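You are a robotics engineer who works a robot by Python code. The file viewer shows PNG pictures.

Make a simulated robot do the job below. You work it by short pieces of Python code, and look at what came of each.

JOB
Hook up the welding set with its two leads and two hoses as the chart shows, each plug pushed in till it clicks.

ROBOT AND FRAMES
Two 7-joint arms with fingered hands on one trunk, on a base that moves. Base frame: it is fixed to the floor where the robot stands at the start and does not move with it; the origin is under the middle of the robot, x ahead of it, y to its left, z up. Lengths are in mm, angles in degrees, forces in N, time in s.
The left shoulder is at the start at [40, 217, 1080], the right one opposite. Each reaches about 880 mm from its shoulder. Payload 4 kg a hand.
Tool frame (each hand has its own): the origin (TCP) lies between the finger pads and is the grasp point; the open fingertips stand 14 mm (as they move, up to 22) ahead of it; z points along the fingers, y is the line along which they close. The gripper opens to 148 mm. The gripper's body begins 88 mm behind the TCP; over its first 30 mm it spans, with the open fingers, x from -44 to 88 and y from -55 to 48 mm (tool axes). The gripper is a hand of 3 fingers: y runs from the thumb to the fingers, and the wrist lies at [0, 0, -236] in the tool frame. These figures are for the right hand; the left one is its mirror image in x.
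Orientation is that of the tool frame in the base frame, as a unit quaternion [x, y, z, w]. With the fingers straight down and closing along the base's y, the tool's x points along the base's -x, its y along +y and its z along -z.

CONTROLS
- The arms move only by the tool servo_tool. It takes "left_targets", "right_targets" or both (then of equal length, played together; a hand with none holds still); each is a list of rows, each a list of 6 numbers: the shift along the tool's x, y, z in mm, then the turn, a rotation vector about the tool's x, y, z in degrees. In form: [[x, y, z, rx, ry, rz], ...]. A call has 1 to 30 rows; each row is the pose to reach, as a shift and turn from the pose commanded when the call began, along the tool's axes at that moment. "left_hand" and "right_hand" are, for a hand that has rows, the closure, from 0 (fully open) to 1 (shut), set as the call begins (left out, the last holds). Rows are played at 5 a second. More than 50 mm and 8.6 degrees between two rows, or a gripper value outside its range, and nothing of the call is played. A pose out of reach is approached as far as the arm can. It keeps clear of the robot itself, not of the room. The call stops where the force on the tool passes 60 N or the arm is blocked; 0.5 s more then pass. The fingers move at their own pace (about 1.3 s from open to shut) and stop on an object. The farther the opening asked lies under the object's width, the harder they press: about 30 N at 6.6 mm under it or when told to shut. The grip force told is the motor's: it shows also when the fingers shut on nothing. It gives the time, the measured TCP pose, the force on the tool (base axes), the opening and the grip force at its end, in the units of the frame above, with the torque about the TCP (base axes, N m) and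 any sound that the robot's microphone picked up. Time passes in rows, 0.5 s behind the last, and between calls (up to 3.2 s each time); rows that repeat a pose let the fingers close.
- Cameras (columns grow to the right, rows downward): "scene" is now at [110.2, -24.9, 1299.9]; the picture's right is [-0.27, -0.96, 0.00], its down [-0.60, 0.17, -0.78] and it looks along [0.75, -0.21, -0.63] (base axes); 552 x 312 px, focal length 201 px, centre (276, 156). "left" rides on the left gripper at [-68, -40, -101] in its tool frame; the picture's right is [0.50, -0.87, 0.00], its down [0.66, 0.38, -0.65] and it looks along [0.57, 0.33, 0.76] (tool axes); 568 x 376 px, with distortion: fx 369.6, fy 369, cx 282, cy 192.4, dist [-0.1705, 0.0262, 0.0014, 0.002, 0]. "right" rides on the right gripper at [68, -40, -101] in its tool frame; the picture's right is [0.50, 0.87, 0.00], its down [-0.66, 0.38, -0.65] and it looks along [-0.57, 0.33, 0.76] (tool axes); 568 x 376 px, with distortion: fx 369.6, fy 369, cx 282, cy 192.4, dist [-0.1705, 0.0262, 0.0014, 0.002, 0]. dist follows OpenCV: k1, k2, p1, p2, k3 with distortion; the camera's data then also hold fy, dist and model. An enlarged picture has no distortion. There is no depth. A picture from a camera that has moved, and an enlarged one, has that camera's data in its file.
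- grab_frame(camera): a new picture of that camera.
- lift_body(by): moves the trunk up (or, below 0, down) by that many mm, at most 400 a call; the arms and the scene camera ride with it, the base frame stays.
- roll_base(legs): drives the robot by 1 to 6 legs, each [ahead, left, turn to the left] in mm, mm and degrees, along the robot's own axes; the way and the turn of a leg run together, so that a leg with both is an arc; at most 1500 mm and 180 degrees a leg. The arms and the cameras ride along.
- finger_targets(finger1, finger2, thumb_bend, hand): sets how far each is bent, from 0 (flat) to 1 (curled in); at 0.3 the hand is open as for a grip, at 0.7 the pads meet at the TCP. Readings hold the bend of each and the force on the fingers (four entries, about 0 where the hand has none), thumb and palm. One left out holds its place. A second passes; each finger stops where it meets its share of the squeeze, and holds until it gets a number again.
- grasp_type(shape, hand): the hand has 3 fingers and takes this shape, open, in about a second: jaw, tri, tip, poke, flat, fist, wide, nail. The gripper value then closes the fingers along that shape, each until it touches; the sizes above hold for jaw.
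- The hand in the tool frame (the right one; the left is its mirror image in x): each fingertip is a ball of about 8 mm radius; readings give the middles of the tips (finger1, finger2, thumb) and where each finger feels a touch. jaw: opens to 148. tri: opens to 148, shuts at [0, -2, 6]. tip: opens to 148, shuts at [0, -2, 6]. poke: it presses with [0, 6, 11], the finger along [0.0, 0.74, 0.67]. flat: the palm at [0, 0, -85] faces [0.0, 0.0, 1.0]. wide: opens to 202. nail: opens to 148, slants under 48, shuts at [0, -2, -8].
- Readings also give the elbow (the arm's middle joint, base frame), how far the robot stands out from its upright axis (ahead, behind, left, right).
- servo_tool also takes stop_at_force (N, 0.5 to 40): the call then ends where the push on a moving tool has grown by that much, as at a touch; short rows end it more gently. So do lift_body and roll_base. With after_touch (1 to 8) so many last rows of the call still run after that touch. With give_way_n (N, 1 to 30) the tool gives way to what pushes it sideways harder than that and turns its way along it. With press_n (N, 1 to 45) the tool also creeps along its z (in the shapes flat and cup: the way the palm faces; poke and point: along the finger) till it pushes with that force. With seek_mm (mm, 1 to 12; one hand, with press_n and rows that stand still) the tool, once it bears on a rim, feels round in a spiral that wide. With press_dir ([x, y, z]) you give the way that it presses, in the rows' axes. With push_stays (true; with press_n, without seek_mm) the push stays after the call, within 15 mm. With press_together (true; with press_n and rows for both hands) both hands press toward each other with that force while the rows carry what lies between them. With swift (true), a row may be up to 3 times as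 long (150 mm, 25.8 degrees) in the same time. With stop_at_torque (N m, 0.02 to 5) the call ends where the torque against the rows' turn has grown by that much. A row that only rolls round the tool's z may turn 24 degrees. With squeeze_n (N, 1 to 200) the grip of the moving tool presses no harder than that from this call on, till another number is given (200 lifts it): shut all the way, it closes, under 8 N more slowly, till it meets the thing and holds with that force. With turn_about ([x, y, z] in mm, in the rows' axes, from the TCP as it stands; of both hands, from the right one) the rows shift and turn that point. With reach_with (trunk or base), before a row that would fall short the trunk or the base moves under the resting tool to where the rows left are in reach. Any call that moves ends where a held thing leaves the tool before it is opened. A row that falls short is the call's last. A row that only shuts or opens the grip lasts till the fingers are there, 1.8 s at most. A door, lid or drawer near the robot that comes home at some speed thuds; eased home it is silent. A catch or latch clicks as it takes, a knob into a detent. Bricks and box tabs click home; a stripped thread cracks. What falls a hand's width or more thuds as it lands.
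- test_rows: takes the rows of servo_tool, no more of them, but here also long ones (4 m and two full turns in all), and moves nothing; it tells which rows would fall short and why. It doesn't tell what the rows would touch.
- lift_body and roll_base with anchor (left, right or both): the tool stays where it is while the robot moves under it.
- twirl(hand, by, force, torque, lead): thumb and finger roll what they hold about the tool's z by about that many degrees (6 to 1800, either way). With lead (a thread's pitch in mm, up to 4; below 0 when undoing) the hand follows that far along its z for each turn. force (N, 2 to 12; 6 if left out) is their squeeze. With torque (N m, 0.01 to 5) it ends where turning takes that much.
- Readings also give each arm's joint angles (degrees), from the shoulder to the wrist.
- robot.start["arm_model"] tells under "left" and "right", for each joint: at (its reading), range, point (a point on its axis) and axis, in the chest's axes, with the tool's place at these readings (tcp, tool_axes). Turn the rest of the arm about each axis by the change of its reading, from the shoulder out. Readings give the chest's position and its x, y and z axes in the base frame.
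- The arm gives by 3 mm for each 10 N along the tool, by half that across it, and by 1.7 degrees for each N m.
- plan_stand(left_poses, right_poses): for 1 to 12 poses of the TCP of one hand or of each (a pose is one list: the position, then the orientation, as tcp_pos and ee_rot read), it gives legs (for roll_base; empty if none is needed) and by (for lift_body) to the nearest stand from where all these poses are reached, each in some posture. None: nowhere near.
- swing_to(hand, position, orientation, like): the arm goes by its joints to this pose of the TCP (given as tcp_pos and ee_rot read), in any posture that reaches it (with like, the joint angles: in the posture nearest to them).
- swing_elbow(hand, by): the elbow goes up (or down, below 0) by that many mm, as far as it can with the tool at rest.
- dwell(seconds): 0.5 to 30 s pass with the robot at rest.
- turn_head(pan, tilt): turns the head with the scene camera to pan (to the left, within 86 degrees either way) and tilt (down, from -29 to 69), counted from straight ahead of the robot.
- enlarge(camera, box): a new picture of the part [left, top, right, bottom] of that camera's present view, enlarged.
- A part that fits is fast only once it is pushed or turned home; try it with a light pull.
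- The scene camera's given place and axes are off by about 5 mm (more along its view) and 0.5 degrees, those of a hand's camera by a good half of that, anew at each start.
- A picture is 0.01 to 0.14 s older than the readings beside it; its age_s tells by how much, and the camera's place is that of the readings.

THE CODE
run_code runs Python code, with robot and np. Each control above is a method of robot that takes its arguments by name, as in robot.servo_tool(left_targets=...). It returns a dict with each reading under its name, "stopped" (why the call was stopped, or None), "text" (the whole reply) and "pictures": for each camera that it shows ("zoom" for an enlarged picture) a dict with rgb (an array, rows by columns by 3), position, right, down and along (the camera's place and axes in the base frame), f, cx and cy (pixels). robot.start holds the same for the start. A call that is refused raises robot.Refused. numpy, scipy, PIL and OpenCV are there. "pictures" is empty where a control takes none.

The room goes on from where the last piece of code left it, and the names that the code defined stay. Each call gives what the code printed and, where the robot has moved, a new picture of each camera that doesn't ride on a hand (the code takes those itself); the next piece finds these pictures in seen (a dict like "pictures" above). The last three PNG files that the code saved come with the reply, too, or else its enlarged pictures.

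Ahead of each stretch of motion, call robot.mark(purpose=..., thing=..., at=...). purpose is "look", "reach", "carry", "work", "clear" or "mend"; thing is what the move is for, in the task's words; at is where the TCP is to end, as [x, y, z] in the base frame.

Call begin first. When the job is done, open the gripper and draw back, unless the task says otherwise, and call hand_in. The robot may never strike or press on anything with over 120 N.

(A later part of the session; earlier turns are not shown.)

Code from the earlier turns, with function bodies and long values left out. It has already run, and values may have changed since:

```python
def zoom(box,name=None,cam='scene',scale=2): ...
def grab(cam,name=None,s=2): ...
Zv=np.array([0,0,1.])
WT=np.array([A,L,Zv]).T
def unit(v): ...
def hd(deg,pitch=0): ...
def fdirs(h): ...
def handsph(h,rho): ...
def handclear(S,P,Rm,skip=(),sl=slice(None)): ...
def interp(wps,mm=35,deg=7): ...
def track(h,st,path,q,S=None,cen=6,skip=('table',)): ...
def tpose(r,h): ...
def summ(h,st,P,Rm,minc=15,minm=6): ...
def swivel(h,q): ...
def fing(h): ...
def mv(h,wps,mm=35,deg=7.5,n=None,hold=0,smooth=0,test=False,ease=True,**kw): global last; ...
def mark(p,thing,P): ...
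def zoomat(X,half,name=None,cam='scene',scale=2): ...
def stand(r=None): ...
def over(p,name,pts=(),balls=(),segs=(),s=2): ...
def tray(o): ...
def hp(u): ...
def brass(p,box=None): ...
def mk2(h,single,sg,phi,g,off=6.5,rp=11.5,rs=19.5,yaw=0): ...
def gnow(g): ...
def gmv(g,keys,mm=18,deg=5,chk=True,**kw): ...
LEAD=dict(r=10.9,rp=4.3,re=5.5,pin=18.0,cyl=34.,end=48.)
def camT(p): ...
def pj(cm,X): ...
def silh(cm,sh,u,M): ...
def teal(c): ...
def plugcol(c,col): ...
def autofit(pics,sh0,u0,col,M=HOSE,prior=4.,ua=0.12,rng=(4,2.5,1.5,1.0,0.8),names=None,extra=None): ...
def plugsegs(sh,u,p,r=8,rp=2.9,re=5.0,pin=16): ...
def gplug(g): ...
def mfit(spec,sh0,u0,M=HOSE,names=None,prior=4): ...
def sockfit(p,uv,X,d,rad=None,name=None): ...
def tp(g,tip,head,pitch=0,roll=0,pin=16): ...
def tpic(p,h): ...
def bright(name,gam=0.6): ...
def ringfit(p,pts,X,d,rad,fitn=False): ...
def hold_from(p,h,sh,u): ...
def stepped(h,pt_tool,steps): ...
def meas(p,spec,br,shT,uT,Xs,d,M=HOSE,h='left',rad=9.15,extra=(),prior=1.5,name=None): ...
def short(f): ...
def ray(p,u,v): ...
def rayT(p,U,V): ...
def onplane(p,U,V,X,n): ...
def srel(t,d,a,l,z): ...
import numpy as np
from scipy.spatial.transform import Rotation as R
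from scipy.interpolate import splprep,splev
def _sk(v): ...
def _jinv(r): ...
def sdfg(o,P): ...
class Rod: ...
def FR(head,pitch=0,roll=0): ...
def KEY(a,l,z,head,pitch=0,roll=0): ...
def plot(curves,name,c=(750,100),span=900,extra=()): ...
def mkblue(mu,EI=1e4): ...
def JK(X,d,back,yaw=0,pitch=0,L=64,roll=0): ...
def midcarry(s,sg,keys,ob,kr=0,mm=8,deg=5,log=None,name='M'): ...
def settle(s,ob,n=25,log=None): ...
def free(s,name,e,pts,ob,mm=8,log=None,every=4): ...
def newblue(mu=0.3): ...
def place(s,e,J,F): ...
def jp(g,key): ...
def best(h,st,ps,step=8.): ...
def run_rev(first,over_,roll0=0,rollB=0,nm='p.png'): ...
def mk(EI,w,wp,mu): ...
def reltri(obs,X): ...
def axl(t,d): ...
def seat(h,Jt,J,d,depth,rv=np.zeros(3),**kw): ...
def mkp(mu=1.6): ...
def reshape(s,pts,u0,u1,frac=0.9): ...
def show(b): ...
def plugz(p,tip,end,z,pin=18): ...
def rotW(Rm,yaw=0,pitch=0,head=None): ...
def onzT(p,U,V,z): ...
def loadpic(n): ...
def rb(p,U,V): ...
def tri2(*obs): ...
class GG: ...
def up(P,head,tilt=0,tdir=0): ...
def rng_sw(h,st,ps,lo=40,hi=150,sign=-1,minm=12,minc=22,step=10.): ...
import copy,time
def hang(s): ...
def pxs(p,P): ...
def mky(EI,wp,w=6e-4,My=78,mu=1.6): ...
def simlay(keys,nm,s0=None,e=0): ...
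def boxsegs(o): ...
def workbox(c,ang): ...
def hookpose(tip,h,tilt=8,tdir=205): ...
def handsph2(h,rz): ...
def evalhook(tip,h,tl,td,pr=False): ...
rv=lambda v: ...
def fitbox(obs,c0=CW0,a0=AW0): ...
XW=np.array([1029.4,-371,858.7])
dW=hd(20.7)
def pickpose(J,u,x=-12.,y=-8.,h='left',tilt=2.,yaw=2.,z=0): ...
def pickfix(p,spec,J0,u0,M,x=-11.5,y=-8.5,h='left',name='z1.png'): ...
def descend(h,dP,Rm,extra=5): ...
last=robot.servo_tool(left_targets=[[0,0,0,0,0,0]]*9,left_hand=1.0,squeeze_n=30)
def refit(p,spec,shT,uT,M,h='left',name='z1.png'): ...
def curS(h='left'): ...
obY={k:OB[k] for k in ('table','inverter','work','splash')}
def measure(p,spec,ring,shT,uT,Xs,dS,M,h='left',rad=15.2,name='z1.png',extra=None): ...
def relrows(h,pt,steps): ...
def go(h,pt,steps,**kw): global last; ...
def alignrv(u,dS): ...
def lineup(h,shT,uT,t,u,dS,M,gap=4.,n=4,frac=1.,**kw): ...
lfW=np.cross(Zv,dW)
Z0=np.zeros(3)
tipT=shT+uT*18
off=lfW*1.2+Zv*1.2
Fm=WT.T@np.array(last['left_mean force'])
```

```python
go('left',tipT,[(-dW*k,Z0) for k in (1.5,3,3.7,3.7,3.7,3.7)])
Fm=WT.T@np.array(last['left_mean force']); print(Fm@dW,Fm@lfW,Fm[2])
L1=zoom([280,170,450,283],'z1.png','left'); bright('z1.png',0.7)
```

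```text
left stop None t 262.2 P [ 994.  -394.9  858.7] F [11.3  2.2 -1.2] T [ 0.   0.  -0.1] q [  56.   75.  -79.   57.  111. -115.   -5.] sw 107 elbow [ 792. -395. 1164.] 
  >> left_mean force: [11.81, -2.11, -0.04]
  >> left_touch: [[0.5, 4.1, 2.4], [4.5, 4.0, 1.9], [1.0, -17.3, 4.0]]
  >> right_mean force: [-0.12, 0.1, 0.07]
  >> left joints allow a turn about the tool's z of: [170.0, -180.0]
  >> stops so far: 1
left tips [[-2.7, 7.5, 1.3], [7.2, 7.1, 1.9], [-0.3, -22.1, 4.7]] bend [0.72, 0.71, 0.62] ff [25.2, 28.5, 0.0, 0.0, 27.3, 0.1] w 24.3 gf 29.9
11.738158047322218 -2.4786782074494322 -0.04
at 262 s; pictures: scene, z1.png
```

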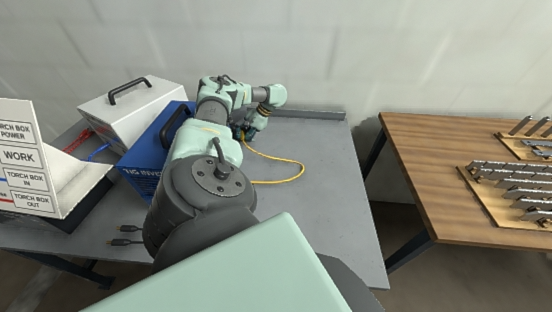

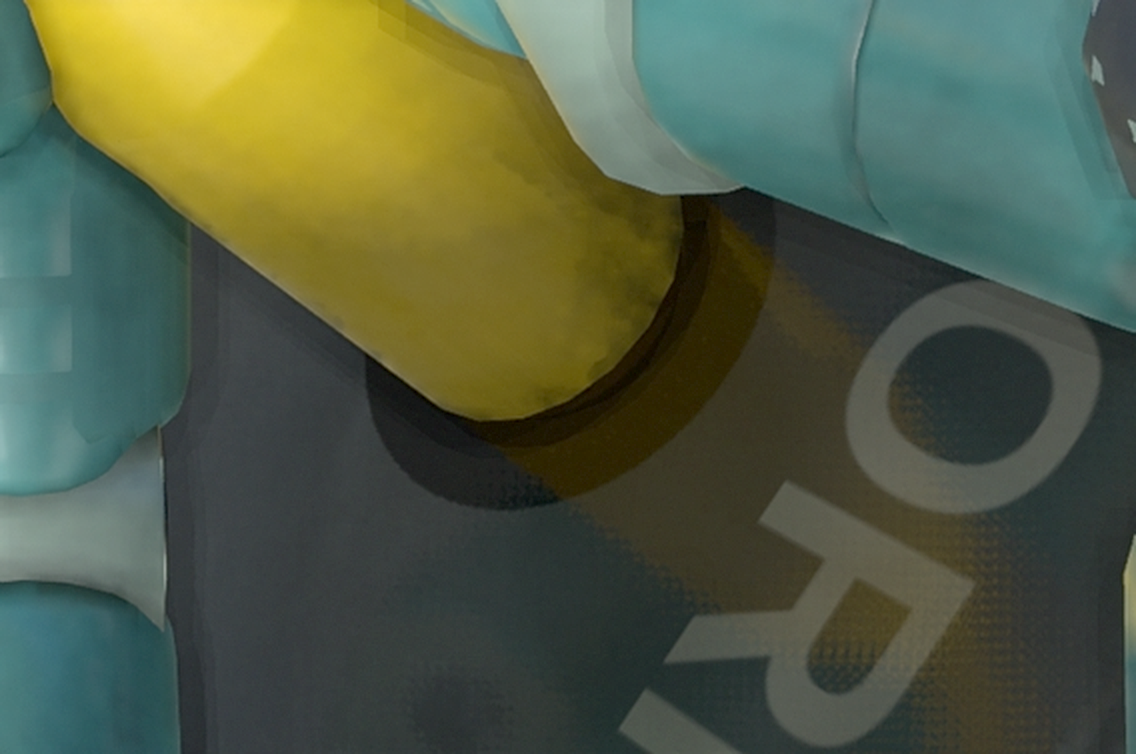

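```python
mark('mend','yellow work lead plug in WORK',tpose(last,'left')[0])
go('left',tipT,[(-dW*k,Z0) for k in (2,4,6,7,7,7)])
Fm=WT.T@np.array(last['left_mean force']); print(Fm@dW,Fm@lfW,Fm[2])
L1=zoom([280,170,450,283],'z1.png','left'); bright('z1.png',0.7)
```

```text
left stop None t 263.5 P [ 982.7 -399.4  858.9] F [ 0.5 -0.7 -1. ] T [ 0.  -0.1  0.1] q [  55.   76.  -79.   60.  112. -115.   -3.] sw 107 elbow [ 793. -392. 1166.] 
  >> left_mean force: [0.41, -0.18, 0.22]
  >> left_touch: [[0.1, 3.3, 2.2], [4.8, 5.0, 1.9], [1.0, -17.2, 4.5]]
  >> right_mean force: [0.09, 0.09, 0.05]
  >> left joints allow a turn about the tool's z of: [170.0, -170.0]
  >> heard: pop
  >> stops so far: 1
left tips [[-2.7, 7.5, 1.3], [7.2, 6.9, 0.8], [-0.2, -21.8, 6.0]] bend [0.72, 0.71, 0.62] ff [27.2, 26.7, 0.1, 0.1, 28.5, 0.1] w 23.8 gf 30.8
0.40416414497770675 -0.192746838922041 0.22
at 264 s; pictures: scene, z1.png
```

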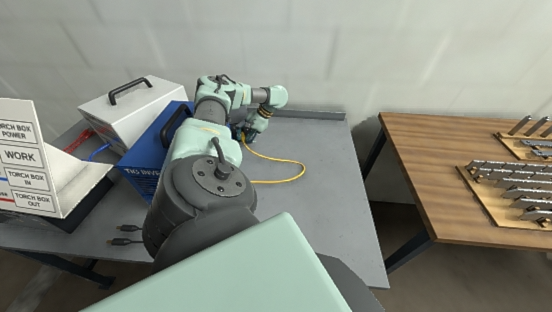

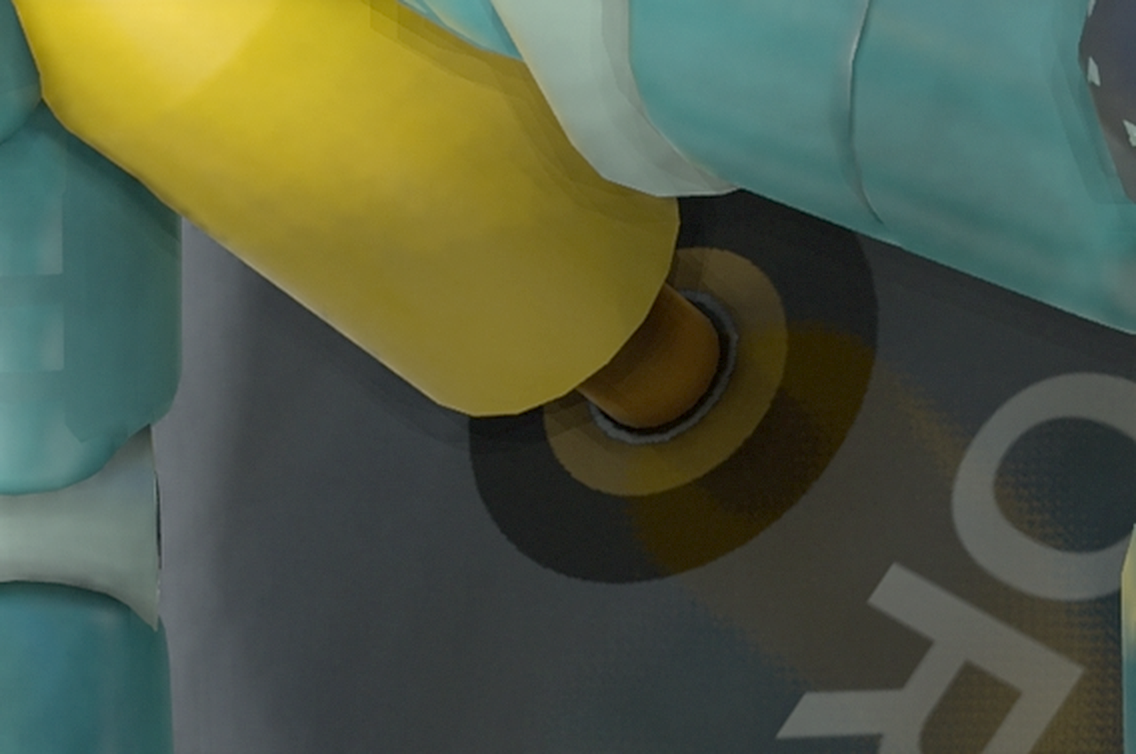

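```python
mark('work','yellow work lead plug into WORK',tpose(last,'left')[0]+dW*15)
go('left',tipT,[(dW*k,Z0) for k in (3,6,9,12,14.5,17,19.5,22,24,25,25)],stop_at_force=30)
L1=zoom([280,170,450,283],'z1.png','left'); bright('z1.png',0.7)
```

```text
left stop None t 265.9 P [ 996.9 -394.2  859. ] F [-27.2  -3.4   1.1] T [ 0.1 -0.1  0.4] q [  56.   72.  -78.   49.  110. -114.  -10.] sw 106 elbow [ 795. -413. 1152.] 
  >> left_touch: [[-2.4, 5.1, 2.5], [3.3, 5.2, 1.1], [1.4, -16.4, 4.5]]
  >> left joints allow a turn about the tool's z of: [160.0, -180.0]
  >> heard: snap
  >> stops so far: 1
left tips [[-4.1, 6.6, 1.4], [6.9, 8.5, 0.7], [-0.2, -21.8, 6.0]] bend [0.72, 0.71, 0.62] ff [28.9, 25.1, 0.1, 0.0, 33.8, 0.0] w 24.3 gf 30.2
at 266 s; pictures: scene, z1.png
```

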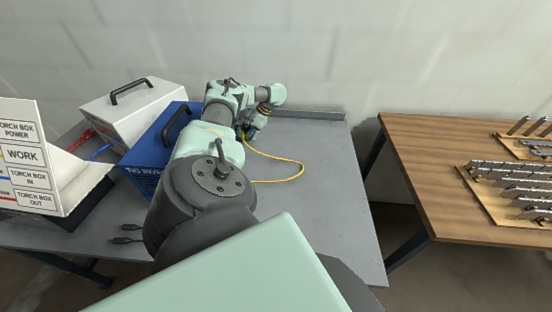

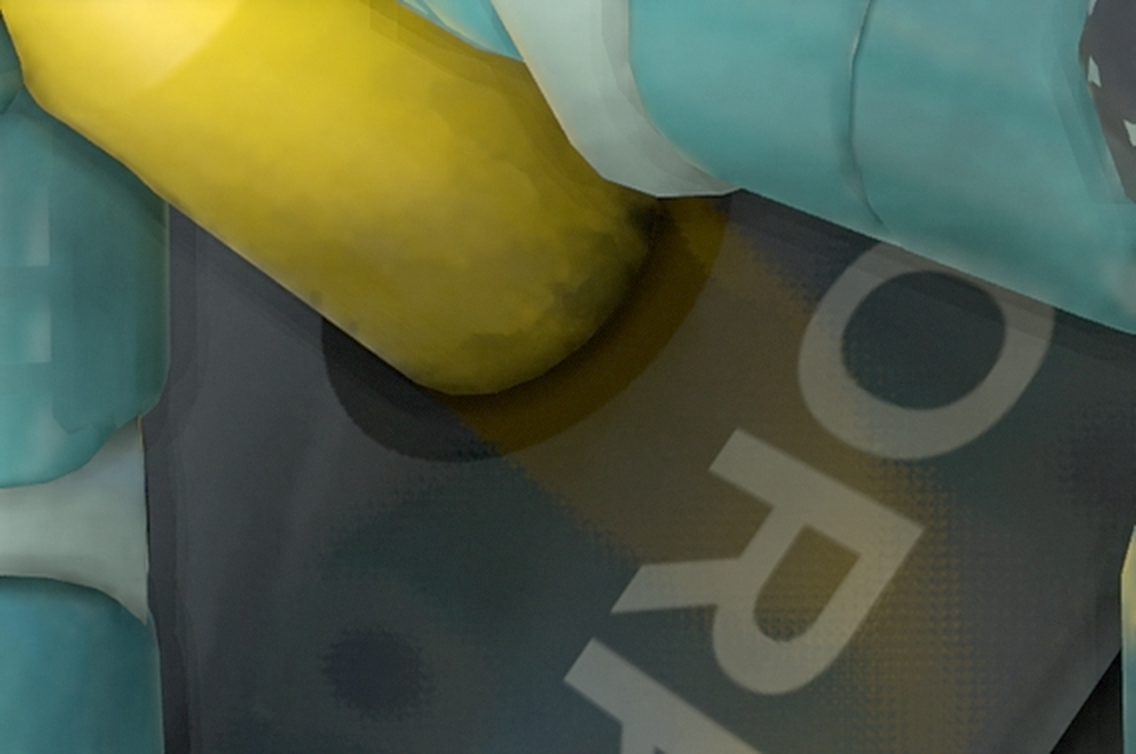

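```python
go('left',tipT,[(-dW*k,Z0) for k in (4,8,11,12,12,12)])
print((WT.T@np.array(last['left_mean force']))@dW)
P0,R0=tpose(last,'left')
mark('clear','yellow work lead plug',P0-R0[:,2]*60)
go('left',Z0,[(Z0,Z0),(-dW*1,Z0),(-dW*2-R0[:,2]*3,Z0),(-dW*4-R0[:,2]*14,Z0),(-dW*7-R0[:,2]*32,Z0),(-dW*12-R0[:,2]*52,Z0)],left_hand=0.76)
L1=grab('left','l.png'); SW6=zoomat(XW-dW*40,30,'z2.png')
```

```text
left stop None t 267.4 P [ 995.  -393.9  858.9] F [1.6 1.9 0.2] T [ 0.1 -0.   0. ] q [  55.   74.  -78.   54.  111. -115.   -7.] sw 106 elbow [ 797. -402. 1161.] 
  >> left_mean force: [1.14, 0.26, 0.97]
  >> left_touch: [[0.9, 4.5, 2.1], [5.5, 4.4, 2.6], [0.7, -16.9, 4.2]]
  >> right_mean force: [0.2, 0.14, 0.09]
  >> left joints allow a turn about the tool's z of: [160.0, -180.0]
  >> stops so far: 1
left tips [[-2.6, 7.4, 1.5], [6.8, 7.7, 0.3], [0.2, -22.6, 5.0]] bend [0.72, 0.71, 0.62] ff [26.0, 28.6, 0.1, 0.0, 30.2, 0.2] w 24.4 gf 29.7
1.1475805673492063
left stop None t 269.9 P [ 992.4 -428.5  900.3] F [ 0.9 -0.1  0.3] T [-0.  0.  0.] q [  62.   74.  -78.   60.  116. -127.    3.] sw 100 elbow [ 799. -404. 1180.] 
  >> left joints allow a turn about the tool's z of: [180.0, -170.0]
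  >> stops so far: 1
left tips [[-23.3, 12.5, 5.4], [22.7, 12.9, 5.7], [0.8, -26.2, 5.7]] bend [0.6, 0.61, 0.6] ff [0.0, 0.1, 0.1, 0.0, 0.0, 0.1] w 36.7 gf 0.1
at 270 s; pictures: scene, l.png, z2.png
```

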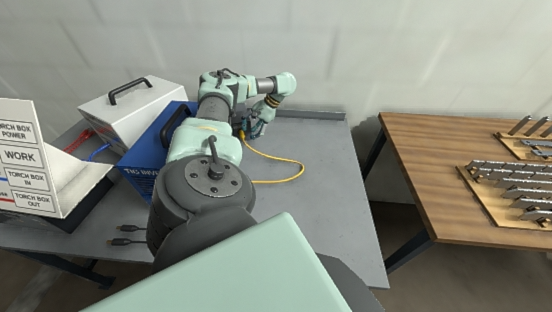

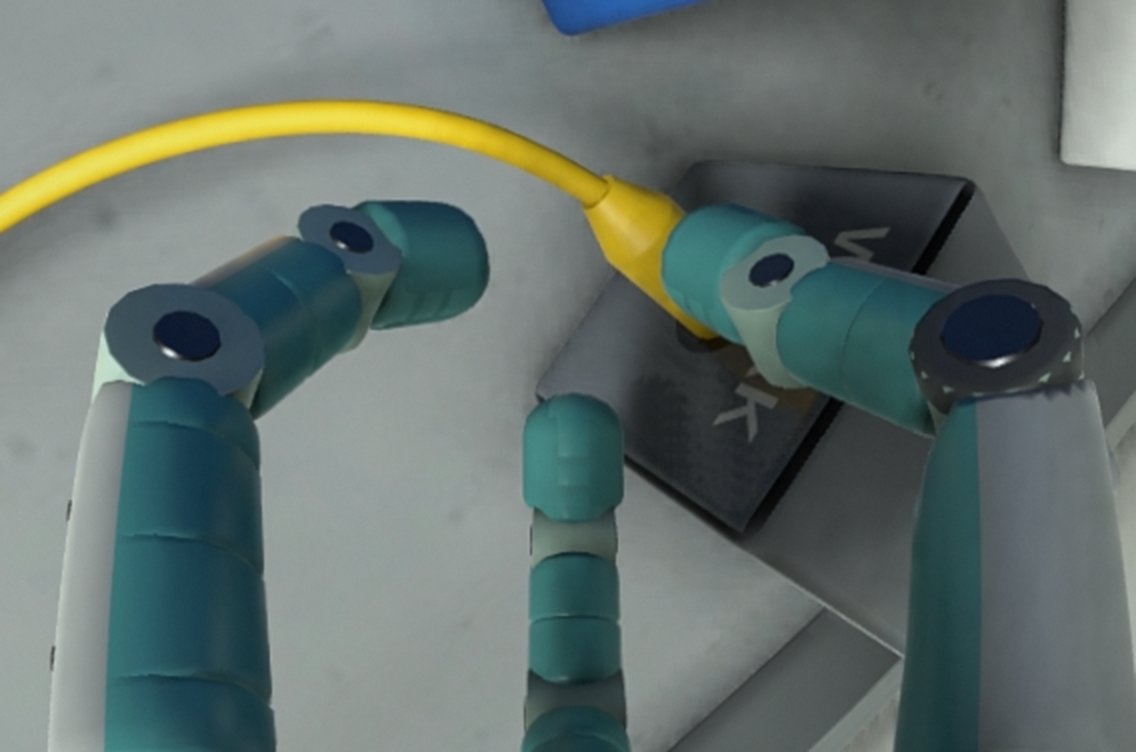

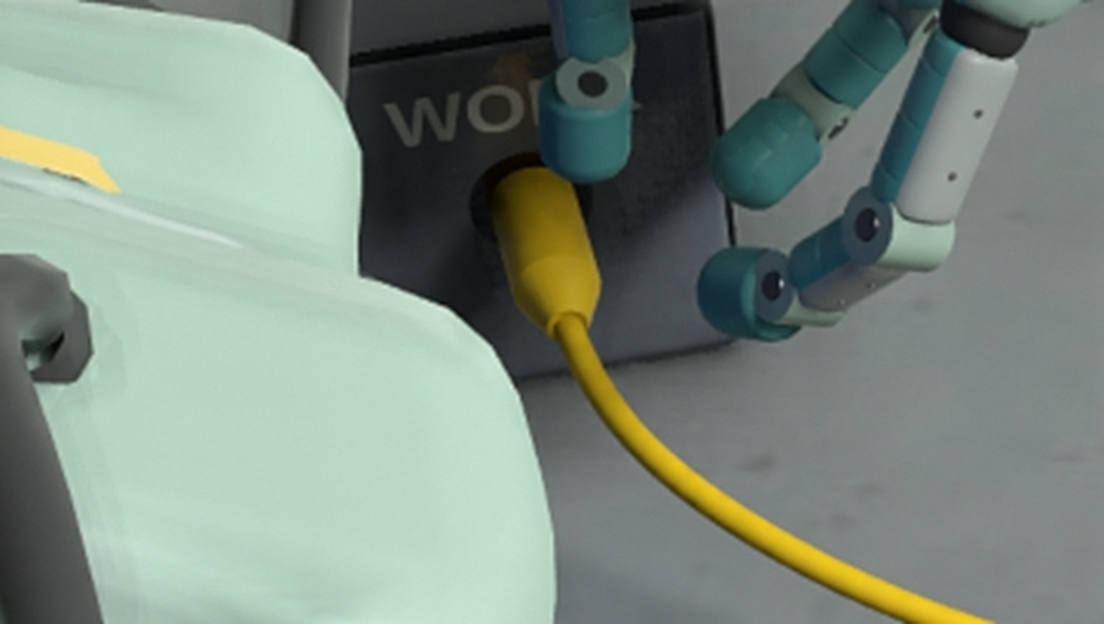

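```python
SY3=zoomat((850,-520,810),60,'z1.png')
gY0=GG('left',np.array([37.,-13,7]),np.array([0.98,-0.18,0.07]))
XP=np.array([644.,-312,859]); XM=np.array([641.5,-201,859]); d0=hd(0)
PS={'pickY':pickpose((805,-455,812),hd(100),z=817),'mid':jp(gY0,KEY(640,-470,862,110)),'mid2':jp(gY0,KEY(560,-380,862,50)),'plus':gY0.pose(XP-d0*25,d0,0),'plus2':gY0.pose(XP,d0,0),'pickK':pickpose((579,-134,812),hd(90),z=817),'minus':gY0.pose(XM-d0*25,d0,0)}
for hh in (-30,-10,10):
  for aa,ll in ((230,-560),(230,-480),(170,-480),(170,-400)):
    for zz in (1230,):
        stx=(aa,ll,hh,zz); s=''
        for k,ps in PS.items():
            o=rng_sw('left',stx,ps,lo=20); s+=' %s:%s'%(k,'-' if not o else '%d..%d(m%d)'%(o[0][0],o[-1][0],max(x[2] for x in o)))
        print(stx,s)
```

```text
(230, -560, -30, 1230)  pickY:- mid:- mid2:- plus:- plus2:- pickK:- minus:-
(230, -480, -30, 1230)  pickY:- mid:100..120(m16) mid2:- plus:- plus2:- pickK:- minus:-
(170, -480, -30, 1230)  pickY:- mid:90..120(m27) mid2:- plus:- plus2:- pickK:- minus:-
(170, -400, -30, 1230)  pickY:130..130(m13) mid:90..120(m32) mid2:- plus:- plus2:- pickK:- minus:-
(230, -560, -10, 1230)  pickY:130..130(m12) mid:90..120(m24) mid2:- plus:- plus2:- pickK:- minus:-
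(230, -480, -10, 1230)  pickY:130..130(m13) mid:90..130(m32) mid2:- plus:- plus2:- pickK:- minus:-
(170, -480, -10, 1230)  pickY:130..130(m15) mid:90..130(m44) mid2:60..120(m18) plus:60..120(m16) plus2:60..120(m21) pickK:- minus:60..110(m17)
(170, -400, -10, 1230)  pickY:- mid:90..130(m36) mid2:60..120(m26) plus:100..120(m20) plus2:100..120(m25) pickK:- minus:60..120(m15)
(230, -560, 10, 1230)  pickY:120..130(m19) mid:80..130(m39) mid2:60..120(m18) plus:60..120(m19) plus2:60..120(m24) pickK:- minus:50..120(m24)
(230, -480, 10, 1230)  pickY:- mid:80..130(m27) mid2:60..130(m22) plus:60..120(m20) plus2:60..120(m25) pickK:- minus:60..120(m19)
(170, -480, 10, 1230)  pickY:- mid:50..130(m23) mid2:60..130(m35) plus:50..120(m32) plus2:50..130(m38) pickK:- minus:50..120(m32)
(170, -400, 10, 1230)  pickY:- mid:- mid2:60..130(m29) plus:50..130(m37) plus2:50..130(m39) pickK:- minus:50..120(m31)
at 270 s; pictures: z1.png
```

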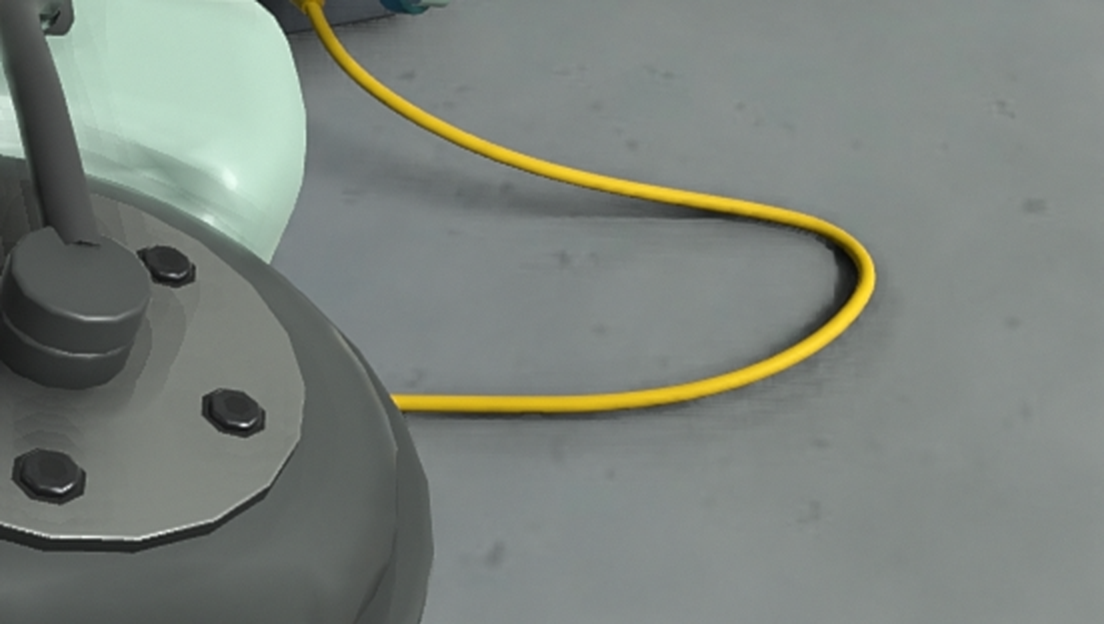

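```python
pp=[(315,10,858),(345,62,856),(400,107,850),(480,147,838),(580,180,822),(700,203,810),(790,218,806),(845,240,806),(867,275,806),(850,315,806),(790,357,806),(700,388,806),(600,402,806),(500,404,806),(393,402,806)]
Y3=np.array([onzT(SY3,*x) for x in pp]); Lv=np.linalg.norm(np.diff(Y3,axis=0),axis=1).sum(); print(Y3.round(0)[[0,5,8,-2,-1]],Lv,590-Lv)
uF=unit(Y3[-1]-Y3[-2]); JF=Y3[-1]+uF*(590-Lv); JF[2]=812; print(JF,hp(uF))
PS['pickY']=pickpose(JF,hd(97),z=817,tilt=6)
for k in ('pickY','pickK'):
    print(k,handclear(handsph('left',{k_:30 for k_ in fdirs('left')}),*PS[k],skip=('table',)))
for stx in [(200,-620,0,1230),(215,-640,15,1230),(215,-640,15,1150),(190,-560,0,1280)]:
    print(stx)
    for k in ('pickY','pickK'): print(k); summ('left',stx,*PS[k],minc=10)
```

```text
[[ 984. -392.  858.]
 [ 923. -579.  810.]
 [ 890. -656.  806.]
 [ 804. -503.  806.]
 [ 800. -458.  806.]] 543.8213443258222 46.178655674177776
[ 797.  -411.9  812. ] (94.2, 0.0)
pickY (-9.0, 'inverter', 11)
pickK (11.7, 'inverter', 31)
(200, -620, 0, 1230)
pickY
    j6- sw [-36, -30, -24, -18, -12, -6, 0, 6, 132, 138] 138 best -24 [  49.  -11.   21.   57.   16. -128.   38.] 12 (21.8, 'inverter', 12)
    j6+ sw [-36, -30, -24, -18, -12, -6, 0, 6, 132, 138] 138 best -24 [ 49. -11.  21.  57. 105. 128. 127.] 12 (21.8, 'inverter', 12)
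pickK
    j6- sw [-138, -120, -54, -36, 42, 60, 78, 96, 114] 120 best -138 [ 99.  12. 139.  97. -85. -43. -93.] 8 (11.7, 'inverter', 12)
    j6+ sw [-138, -132, -126, -120, -66, -60, -54, -48, -42, -36, -30, 36, 72, 78, 84] 84 best -138 [ 99.  12. 139.  97.  73.  43.  65.] 8 (11.7, 'inverter', 12)
(215, -640, 15, 1230)
pickY
    j6- sw [-12, 0, 12, 24, 36, 78, 90, 102, 114, 126, 138] 138 best 6 [  59.  -12.  -14.   32.   37. -113.   44.] 11 (20.8, 'inverter', 11)
    j6+ sw [-12, -6, 0, 6, 12, 18] 18 best 6 [ 59. -12. -14.  32. 143. 113. 150.] 11 (20.7, 'inverter', 11)
pickK
    j6- sw [-138, -108, -78, -48, -18, 42, 72, 102] 126 best -138 [ 97.  -2. 141.  85. -96. -46. -77.] 6 (11.7, 'inverter', 12)
    j6+ sw [-138, -120, -102, -84, -66, -48, -30, 18, 72, 90] 90 best -138 [ 97.  -2. 141.  85.  61.  46.  79.] 6 (11.7, 'inverter', 12)
(215, -640, 15, 1150)
pickY
    j6- sw [-6, 0, 6, 12, 126, 132, 138] 138 best 6 [  61.  -11.  -13.   45.   52. -137.   58.] 12 (19.9, 'inverter', 11)
    j6+ sw [-6, 0, 6, 12] 12 best 6 [ 61. -11. -13.  45. 128. 137. 135.] 12 (19.8, 'inverter', 11)
pickK
    j6- sw [-138, -120, -102, -66, -48, 54, 72, 90, 108, 126] 126 best -138 [ 107.   -4.  138.   92. -100.  -51.  -74.] 9 (11.7, 'inverter', 12)
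    j6+ sw [-138, -126, -114, -102, -72, -60, -48, 72, 84] 90 best -138 [107.  -4. 138.  92.  53.  51.  80.] 9 (11.7, 'inverter', 12)
(190, -560, 0, 1280)
pickY
    j6- sw [-36, -30, -24, -18, -12, -6, 120, 126, 132, 138] 138 best -18 [  51.  -11.   12.   39.   13. -111.   42.] 12 (19.7, 'inverter', 11)
    j6+ sw [-36, -30, -24, -18, -12, -6, 120, 126, 132, 138] 138 best -18 [ 51. -11.  12.  39. 121. 111. 150.] 12 (19.7, 'inverter', 11)
pickK
    j6- sw [-132, -102, -72, -42, -12, 30, 60, 90, 120] 126 best -132 [ 91.   2. 139.  97. -71. -45. -92.] 8 (11.7, 'inverter', 12)
    j6+ sw [-132, -114, -96, -78, -60, -42, -24, -6, 24, 114] 126 best -132 [ 91.   2. 139.  97.  86.  45.  64.] 8 (11.7, 'inverter', 12)
at 270 s; pictures: none, as the robot has not moved
```

```python
JF=np.array([798,-419,812.]); S30=handsph('left',{k_:30 for k_ in fdirs('left')})
PS['pickY']=pickpose(JF,hd(94),x=-12,y=-6,z=819,tilt=9,yaw=9); print(handclear(S30,*PS['pickY'],skip=('table',)))
PS['pickK']=pickpose((579,-134,812),hd(90),z=817); PS['pickK']=(PS['pickK'][0],R.from_rotvec(np.cross(Zv,hd(180))*np.radians(4)).as_matrix()@PS['pickK'][1])
res=[]
for hh in (-25,-10,5,20):
  for aa,ll in ((215,-620),(240,-560),(180,-560),(240,-480),(180,-480),(130,-520)):
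    for zz in (1230,1300):
        stx=(aa,ll,hh,zz); sc=[]
        for k,ps in PS.items():
            o=rng_sw('left',stx,ps,lo=70,hi=140,minm=3,minc=10); sc.append(max([min(x[2],x[3]) for x in o],default=0))
        res.append((min(sc),stx,sc))
res.sort(key=lambda x:-x[0]); print(list(PS))
for r in res[:10]: print(r)
```

```text
(6.6, 'inverter', 11)
['pickY', 'mid', 'mid2', 'plus', 'plus2', 'pickK', 'minus']
(24, (130, -520, -10, 1230), [24, 43, 24, 24, 24, 27, 27])
(23, (215, -620, 5, 1300), [30, 43, 23, 27, 24, 27, 35])
(21, (180, -480, -10, 1300), [24, 42, 23, 21, 24, 27, 22])
(20, (130, -520, -25, 1300), [27, 42, 20, 21, 24, 27, 26])
(20, (180, -560, -10, 1300), [25, 41, 20, 21, 24, 27, 27])
(20, (180, -560, 5, 1230), [20, 41, 24, 25, 24, 27, 30])
(19, (240, -560, 5, 1300), [22, 41, 19, 20, 24, 27, 25])
(16, (215, -620, 5, 1230), [24, 37, 16, 20, 24, 27, 29])
(16, (240, -480, 5, 1300), [16, 32, 24, 21, 24, 27, 21])
(14, (180, -480, -10, 1230), [15, 41, 16, 14, 19, 26, 15])
at 270 s; pictures: none, as the robot has not moved
```

```python
st=stand(); q=np.array(last['left_joint angles']); P0,R0=tpose(last,'left')
pre=(PS['pickY'][0]+np.array([8,-35,85.]),PS['pickY'][1])
wps=[up((930,-480,935),45,15,290),pre]
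path=interp([(P0,R0)]+wps,30,6)
o=track('left',st,path,q,S=S30); print({k:v for k,v in o.items() if k!='q'},o['q'][-1].round(0),round(swivel('left',o['q'][-1])))
S2=(155,-525,-8,st[3]); sts=[tuple(np.array(st)*(1-t)+np.array(S2)*t) for t in np.linspace(0,1,14)]
o2=track('left',sts,[pre]*14,o['q'][-1],S=S30); print({k:v for k,v in o2.items() if k!='q'},o2['q'][::3].round(0),[round(swivel('left',x)) for x in o2['q'][::3]])
o3=track('left',S2,interp([pre,(PS['pickY'][0]+Zv*25,pre[1]),PS['pickY']],15,6),o2['q'][-1],S=S30); print({k:v for k,v in o3.items() if k!='q'},o3['q'][-1].round(0),round(swivel('left',o3['q'][-1])))
```

```text
{'err': 0.0, 'arm': (72.9, 'invhandle', 6, 8), 'hand': (31.0, 'work', 9, 0), 'marg': 23} [ 56. 105. -84. 121. 106. -85.  95.] 115
{'err': 0.0, 'arm': (17.4, 'invhandle', 6, 6), 'hand': (41.6, 'inverter', 11, 0), 'marg': 23} [[  55.  105.  -83.  121.  106.  -84.   94.]
 [  57.   84.  -72.  111.  112. -104.  100.]
 [  65.   63.  -73.   98.  115. -117.  101.]
 [  72.   43.  -77.   80.  114. -119.   94.]
 [  76.   20.  -78.   56.  109. -118.   80.]] [115, 98, 87, 82, 78]
{'err': 0.0, 'arm': (-5.8, 'inverter', 9, 6), 'hand': (6.6, 'inverter', 11, 4), 'marg': 35} [  69.   13.  -77.   42.   96. -104.   64.] 76
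at 270 s; pictures: none, as the robot has not moved
```

```python
o3=track('left',st,interp([pre,(PS['pickY'][0]+Zv*25,pre[1]),PS['pickY']],15,6),o['q'][-1],S=S30); print({k:v for k,v in o3.items() if k!='q'},o3['q'][-1].round(0),round(swivel('left',o3['q'][-1])))
def setshape(s,pts,u0,u1,frac=0.7):
    pts=np.array(pts,float); tck,_=splprep(pts.T,s=15); D=np.array(splev(np.linspace(0,1,600),tck)).T; S_=np.r_[0,np.cumsum(np.linalg.norm(np.diff(D,axis=0),axis=1))]
    t=np.linspace(0,S_[-1],s.n-1); N=np.array([np.interp(t,S_,D[:,i]) for i in range(3)]).T; E=np.vstack([-unit(u0),[unit(e) for e in np.diff(N,axis=0)],unit(u1)])
    F=FR(*hp(E[0])); Rs=[F]
    for a,b in zip(E[:-1],E[1:]):
        ax=np.cross(a,b); F=R.from_rotvec(unit(ax+1e-12)*np.arctan2(np.linalg.norm(ax),a@b)).as_matrix()@F; Rs.append(F)
    s.R=np.array(Rs); s.p0=N[0]-s.R[0,:,0]*s.lp; Rrel=np.swapaxes(s.R[:-1],1,2)@s.R[1:]
    s.R0=s.R0@R.from_rotvec(frac*R.from_matrix(np.swapaxes(s.R0,1,2)@Rrel).as_rotvec()).as_matrix(); print('len',S_[-1].round(),s.Lc.round())
y3=mky(4000,.35,8e-4); setshape(y3,list(Y3)+[JF],dW,hd(94),0.5); y3.skip={'work':[0]}
y3.grip('w',0,Y3[0],y3.frame(0),kr=1e5)
for i in range(3): y3.step(obY,30)
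print(y3.plug(1))
def simc(s0,name,e,keys,ob,nm,c=(750,-400),span=700):
    s=copy.deepcopy(s0); log=[s.pts().copy()]; s.carry(name,e,keys,ob,mm=12,deg=6,log=log); plot(log,nm,c=c,span=span); print({k:v[0].round(1) for k,v in s.out.items()}); return s
keysP=[KEY(795,-440,840,96,0),KEY(690,-465,868,112,0),KEY(590,-420,868,85,0),KEY(552,-355,864,40,0),KEY(566,-312,859,0,0)]
y4=simc(y3,'h',1,keysP,obY,'p1.png')
```

```text
{'err': 0.0, 'arm': (22.8, 'inverter', 11, 6), 'hand': (6.6, 'inverter', 11, 4), 'marg': 24} [ 47. 101. -95. 115.  90. -63.  90.] 131
len 585.0 592.0
(array([ 717.8, -409.9,  811.6]), array([-0.5,  0.9,  0. ]))
J [ 795. -440.  840.] dir (96.0, 0.0) F [-0.2  0.5 -0.4] M(roll,pitch,yaw) [ 1. -4. -6.] max 7 0.8 contacts ['table'] self 0
J [ 690. -465.  868.] dir (112.0, 0.0) F [ 0.2  0.  -0.6] M(roll,pitch,yaw) [ -1. -10.  24.] max 26 0.6 contacts ['table'] self 0
J [ 590. -420.  868.] dir (85.0, 0.0) F [ 0.4  0.1 -0.6] M(roll,pitch,yaw) [ -2. -12.  61.] max 63 0.7 contacts ['table'] self 0
J [ 552. -355.  864.] dir (40.0, 0.0) F [ 0.8  0.  -0.5] M(roll,pitch,yaw) [ -2. -16.  95.] max 97 0.9 contacts ['table'] self 0
J [ 566. -312.  859.] dir (0.0, 0.0) F [ 0.9 -0.1 -0.5] M(roll,pitch,yaw) [  1. -19. 100.] max 102 1.0 contacts ['table'] self 0
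{'w': array([-0.8, -0. , -0.6]), 'h': array([ 0.9, -0.1, -0.5])}
at 270 s; pictures: p1.png
```

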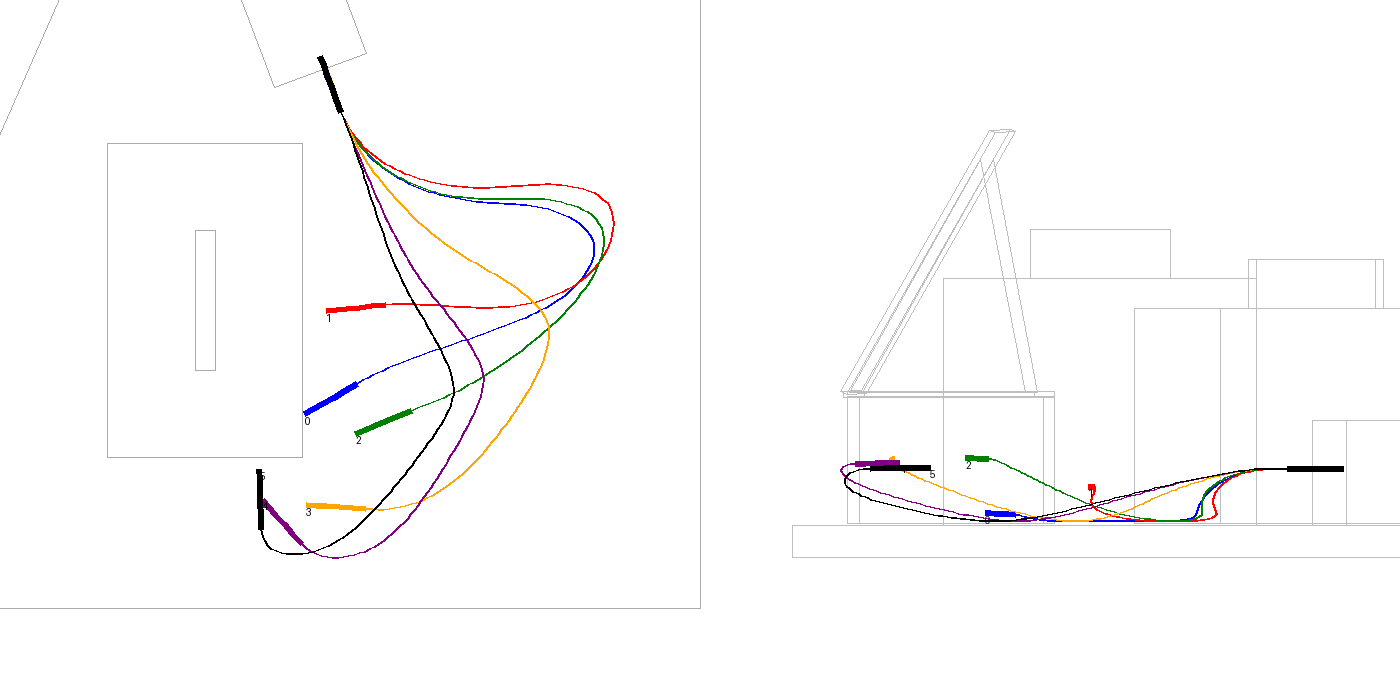

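```python
psY=PS['pickY']; mark('reach','yellow work lead, second plug',psY[0])
hov=(psY[0]+np.array([1,-14,36.]),psY[1])
mv('left',[wps[0],pre,hov],mm=26,deg=7,smooth=10,left_hand=0.71,hold=1); fing('left')
L1=zoom([200,60,470,239],'z1.png','left'); over(L1,'z1.png',segs=plugsegs(JF+hd(94)*48,hd(94),L1,10.5,4.15,5,18))
```

```text
left stop None t 273.5 P [ 804.3 -420.1  856.9] F [0.6 0.7 0.2] T [-0.  0.  0.] q [ 58. 105. -96. 119.  96. -74.  91.] sw 122 elbow [ 717. -255. 1263.] err [-1.7  1.6  1.9] 0.35
  >> left joints allow a turn about the tool's z of: [260.0, -80.0]
  >> stops so far: 1
left tips [[-25.1, 14.3, 6.1], [25.6, 15.2, 6.2], [0.2, -29.7, 6.3]] bend [0.58, 0.58, 0.58] ff [0.0, 0.0, 0.1, 0.0, 0.0, 0.0] w 44.3 gf 0.0
at 274 s; pictures: scene, z1.png
```

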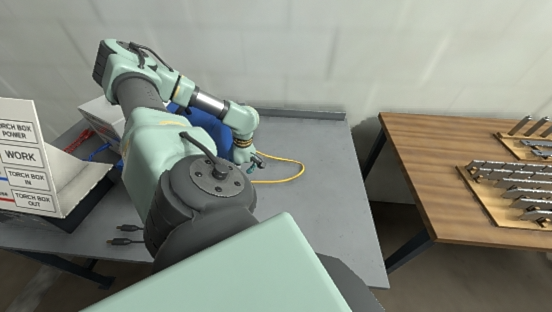

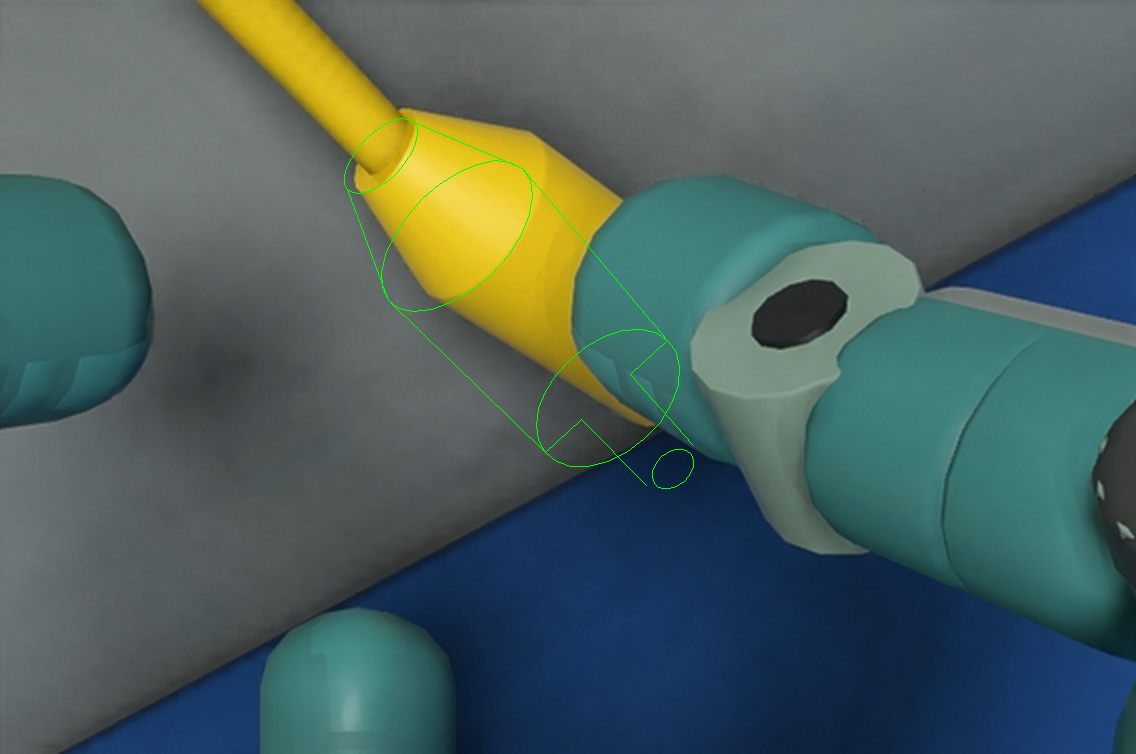

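```python
sh,u=mfit([(L1,dict(rear=[(355,180),(366,192),(390,177),(412,145),(417,118),(405,108)],ring=[(428,295),(455,303),(500,277),(535,225),(547,160),(530,132)],sh=[(640,422),(652,426)],side=[(480,320),(540,358),(600,398),(570,160),(615,193)]))],JF+hd(108)*48,hd(108),M=LEAD,names=['z1.png'])
J=sh-48*u; print(J); print([onzT(L1,U,V,802)[:2].round(1).tolist() for U,V in [(60,752),(350,600),(650,435),(930,288),(1136,178)]])
Sx=curS()
for tilt,yaw in ((9,9),(9,14),(6,12),(4,12)):
    ps=pickpose(J,unit(u*[1,1,0]),x=-12,y=-6,z=819,tilt=tilt,yaw=yaw); print(tilt,yaw,handclear(Sx,*ps,skip=('table',)),[(x[0],x[2],x[3]) for x in rng_sw('left',st,ps,lo=110,minm=3,minc=0)])
```

```text
fit res [0.2, 0.3, 0.3, 0.1, 0.0, 0.2, 0.1, 0.3, 0.5, 0.2, 0.3, 0.1, 0.0, 0.2, 0.6, 0.4, 0.0, 0.2, 0.3] sd [0.3 0.9 0.9 0.  0. ]
sh [ 783.  -374.   813.7] (106.8, 0.0) moved [-0.2 -0.7  1.7]
[ 796.9 -420.   813.7]
[[908.4, -350.4], [848.1, -349.9], [795.2, -350.9], [754.0, -350.5], [727.1, -350.5]]
9 9 (0.4, 'inverter', 11) [(110, 12, 6), (120, 25, 15), (130, 30, 21), (140, 30, 27), (150, 30, 34)]
9 14 (2.8, 'inverter', 11) [(110, 12, 6), (120, 25, 16), (130, 30, 21), (140, 30, 28), (150, 30, 34)]
6 12 (-0.5, 'inverter', 11) [(110, 14, 1), (120, 25, 6), (130, 30, 12), (140, 30, 19), (150, 30, 26)]
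4 12 (-2.0, 'inverter', 11) [(120, 25, 1), (130, 29, 7), (140, 29, 14), (150, 29, 20)]
at 274 s; pictures: z1.png
```

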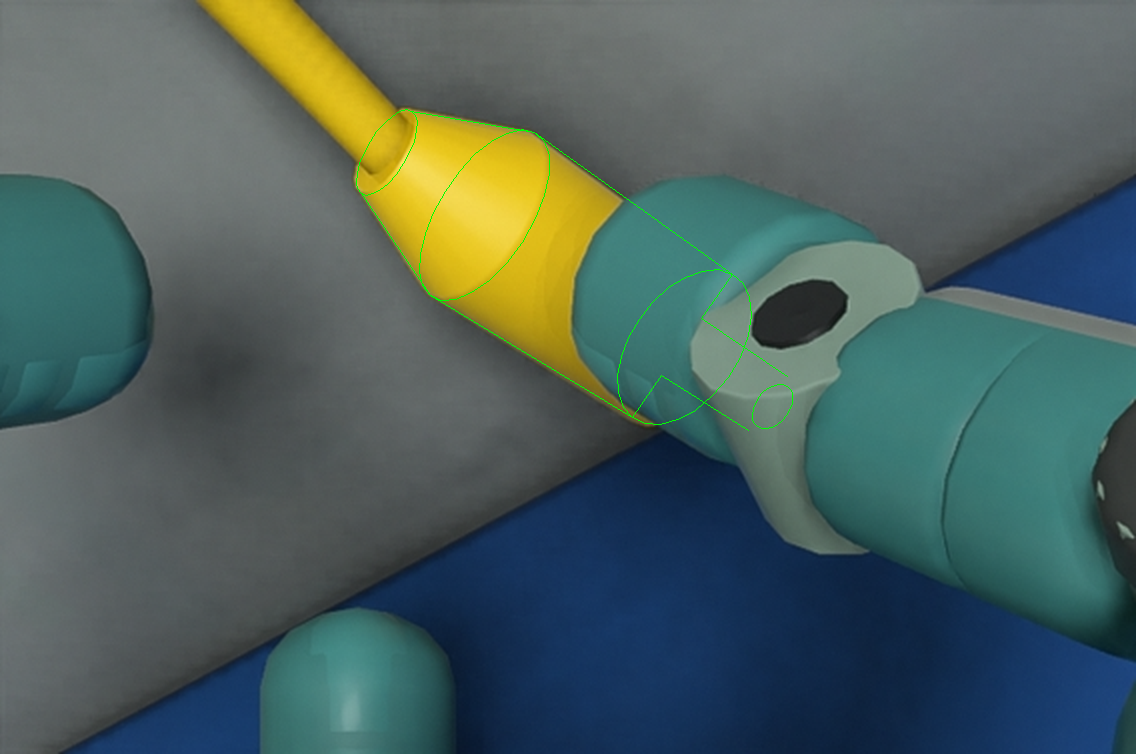

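```python
P_,R_=tpic(L1,'left'); uh=unit(u*[1,1,0])
ps=pickpose(J,uh,x=-13,y=-6.5,z=J[2]+7+3,tilt=9,yaw=10); 
# aim so that the junction (at tool z=7) lands at x=-13
ps=(J-ps[1]@np.array([-13,-6.5,7])+Zv*2,ps[1]); dP=ps[0]-P_; print(dP,handclear(Sx,*ps,skip=('table',)))
descend('left',dP,ps[1],extra=6); fing('left')
L1=zoom([230,110,470,269],'z1.png','left')
```

```text
[ -3.5  13.7 -34.1] (0.9, 'inverter', 11)
left stop stopped in row 7 (left hand): the force on the tool changed by as much as was asked; the commanded pose now lies on the row's line, as far along as the tool got t 275.3 P [ 799.4 -408.3  839.1] F [ 0.4 -4.  -1.6] T [-0.   0.1 -0.1] q [  58.  105. -100.  117.   96.  -69.   98.] sw 126 elbow [ 715. -249. 1258.] err [-1.4 -1.9 22.3] 0.91
  >> left_touch: [-, [56.9, 29.4, -39.2], -]
  >> left joints allow a turn about the tool's z of: [270.0, -70.0]
  >> stops so far: 1
  >> stopped in row 7 (left hand): the force on the tool changed by as much as was asked; the commanded pose now lies on the row's line, as far along as the tool got
[array([ 815.9, -430.6,  829. ]), array([ 810.6, -382.3,  836.2]), array([ 769.6, -410.3,  833.7])]
left tips [[-25.1, 14.3, 6.1], [24.0, 13.9, 6.1], [0.2, -29.7, 6.3]] bend [0.58, 0.59, 0.58] ff [0.0, 3.1, 0.0, 0.1, 0.0, 0.0] w 43.8 gf 0.1
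at 275 s; pictures: scene, z1.png
```

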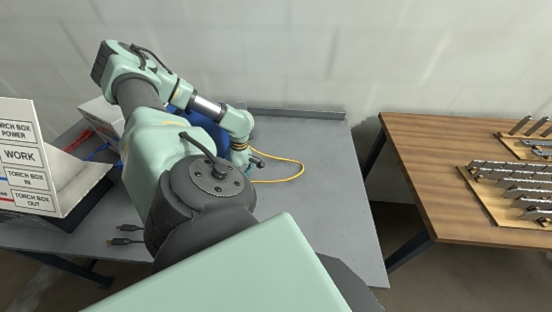

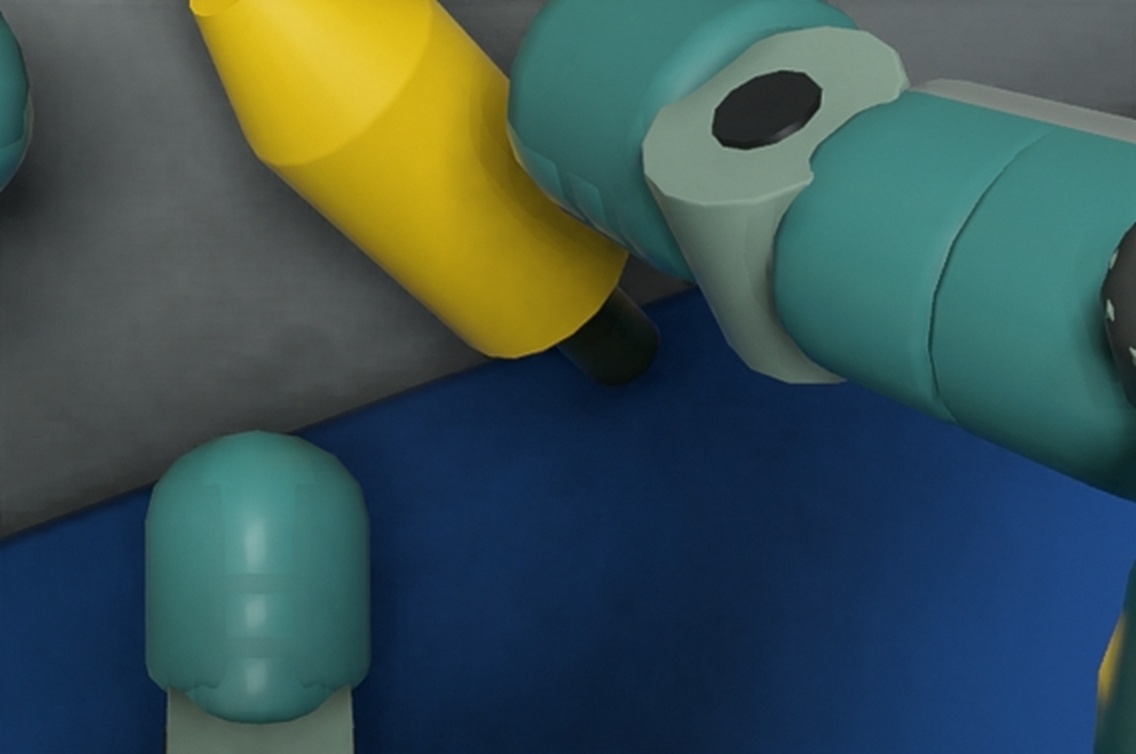

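```python
P_,R_=tpic(L1,'left')
sh,u=mfit([(L1,dict(rear=[(190,5),(205,17),(235,5)],ring=[(258,152),(290,165),(340,150),(395,95),(428,30)],sh=[(480,352),(510,357),(555,345),(595,315),(620,280),(627,255)],side=[(300,195),(370,257),(440,318),(460,28),(500,72)],pin=[(560,347),(593,377),(620,289),(652,322)],tiprim=[(618,385),(650,366)]))],J+u*48,u,M=LEAD,names=['z1.png'])
J=sh-48*u; print(J,R_.T@(J-P_),(R_.T@u).round(2).tolist(),sh+18*u)
Pt=P_+R_@np.array([56.9,29.4,-39.2]); print('touch',Pt)
print([onzT(L1,U,V,802)[:2].round(1).tolist() for U,V in [(0,540),(290,430),(490,360),(695,288)]])
```

```text
fit res [0.0, 0.0, 0.0, 0.3, 0.1, 0.2, 0.1, 0.1, 0.0, 0.1, 0.1, 0.1, 0.1, 0.1, 0.1, 0.0, 0.0, 0.1, 0.1, 0.2, 0.1, 0.2, 0.1, 0.0, 0.1] sd [0.1 0.9 0.8 0.  0. ]
sh [ 783.3 -373.1  812.9] (106.7, 1.3) moved [ 0.3  0.9 -0.8]
[ 797.1 -419.1  811.8] [-12.8  -4.4  28.5] [0.97, -0.18, 0.13] [ 778.2 -355.9  813.3]
touch [ 826.4 -357.   888.4]
[[859.4, -349.9], [818.9, -350.8], [793.5, -350.3], [768.8, -350.0]]
at 275 s; pictures: z1.png
```

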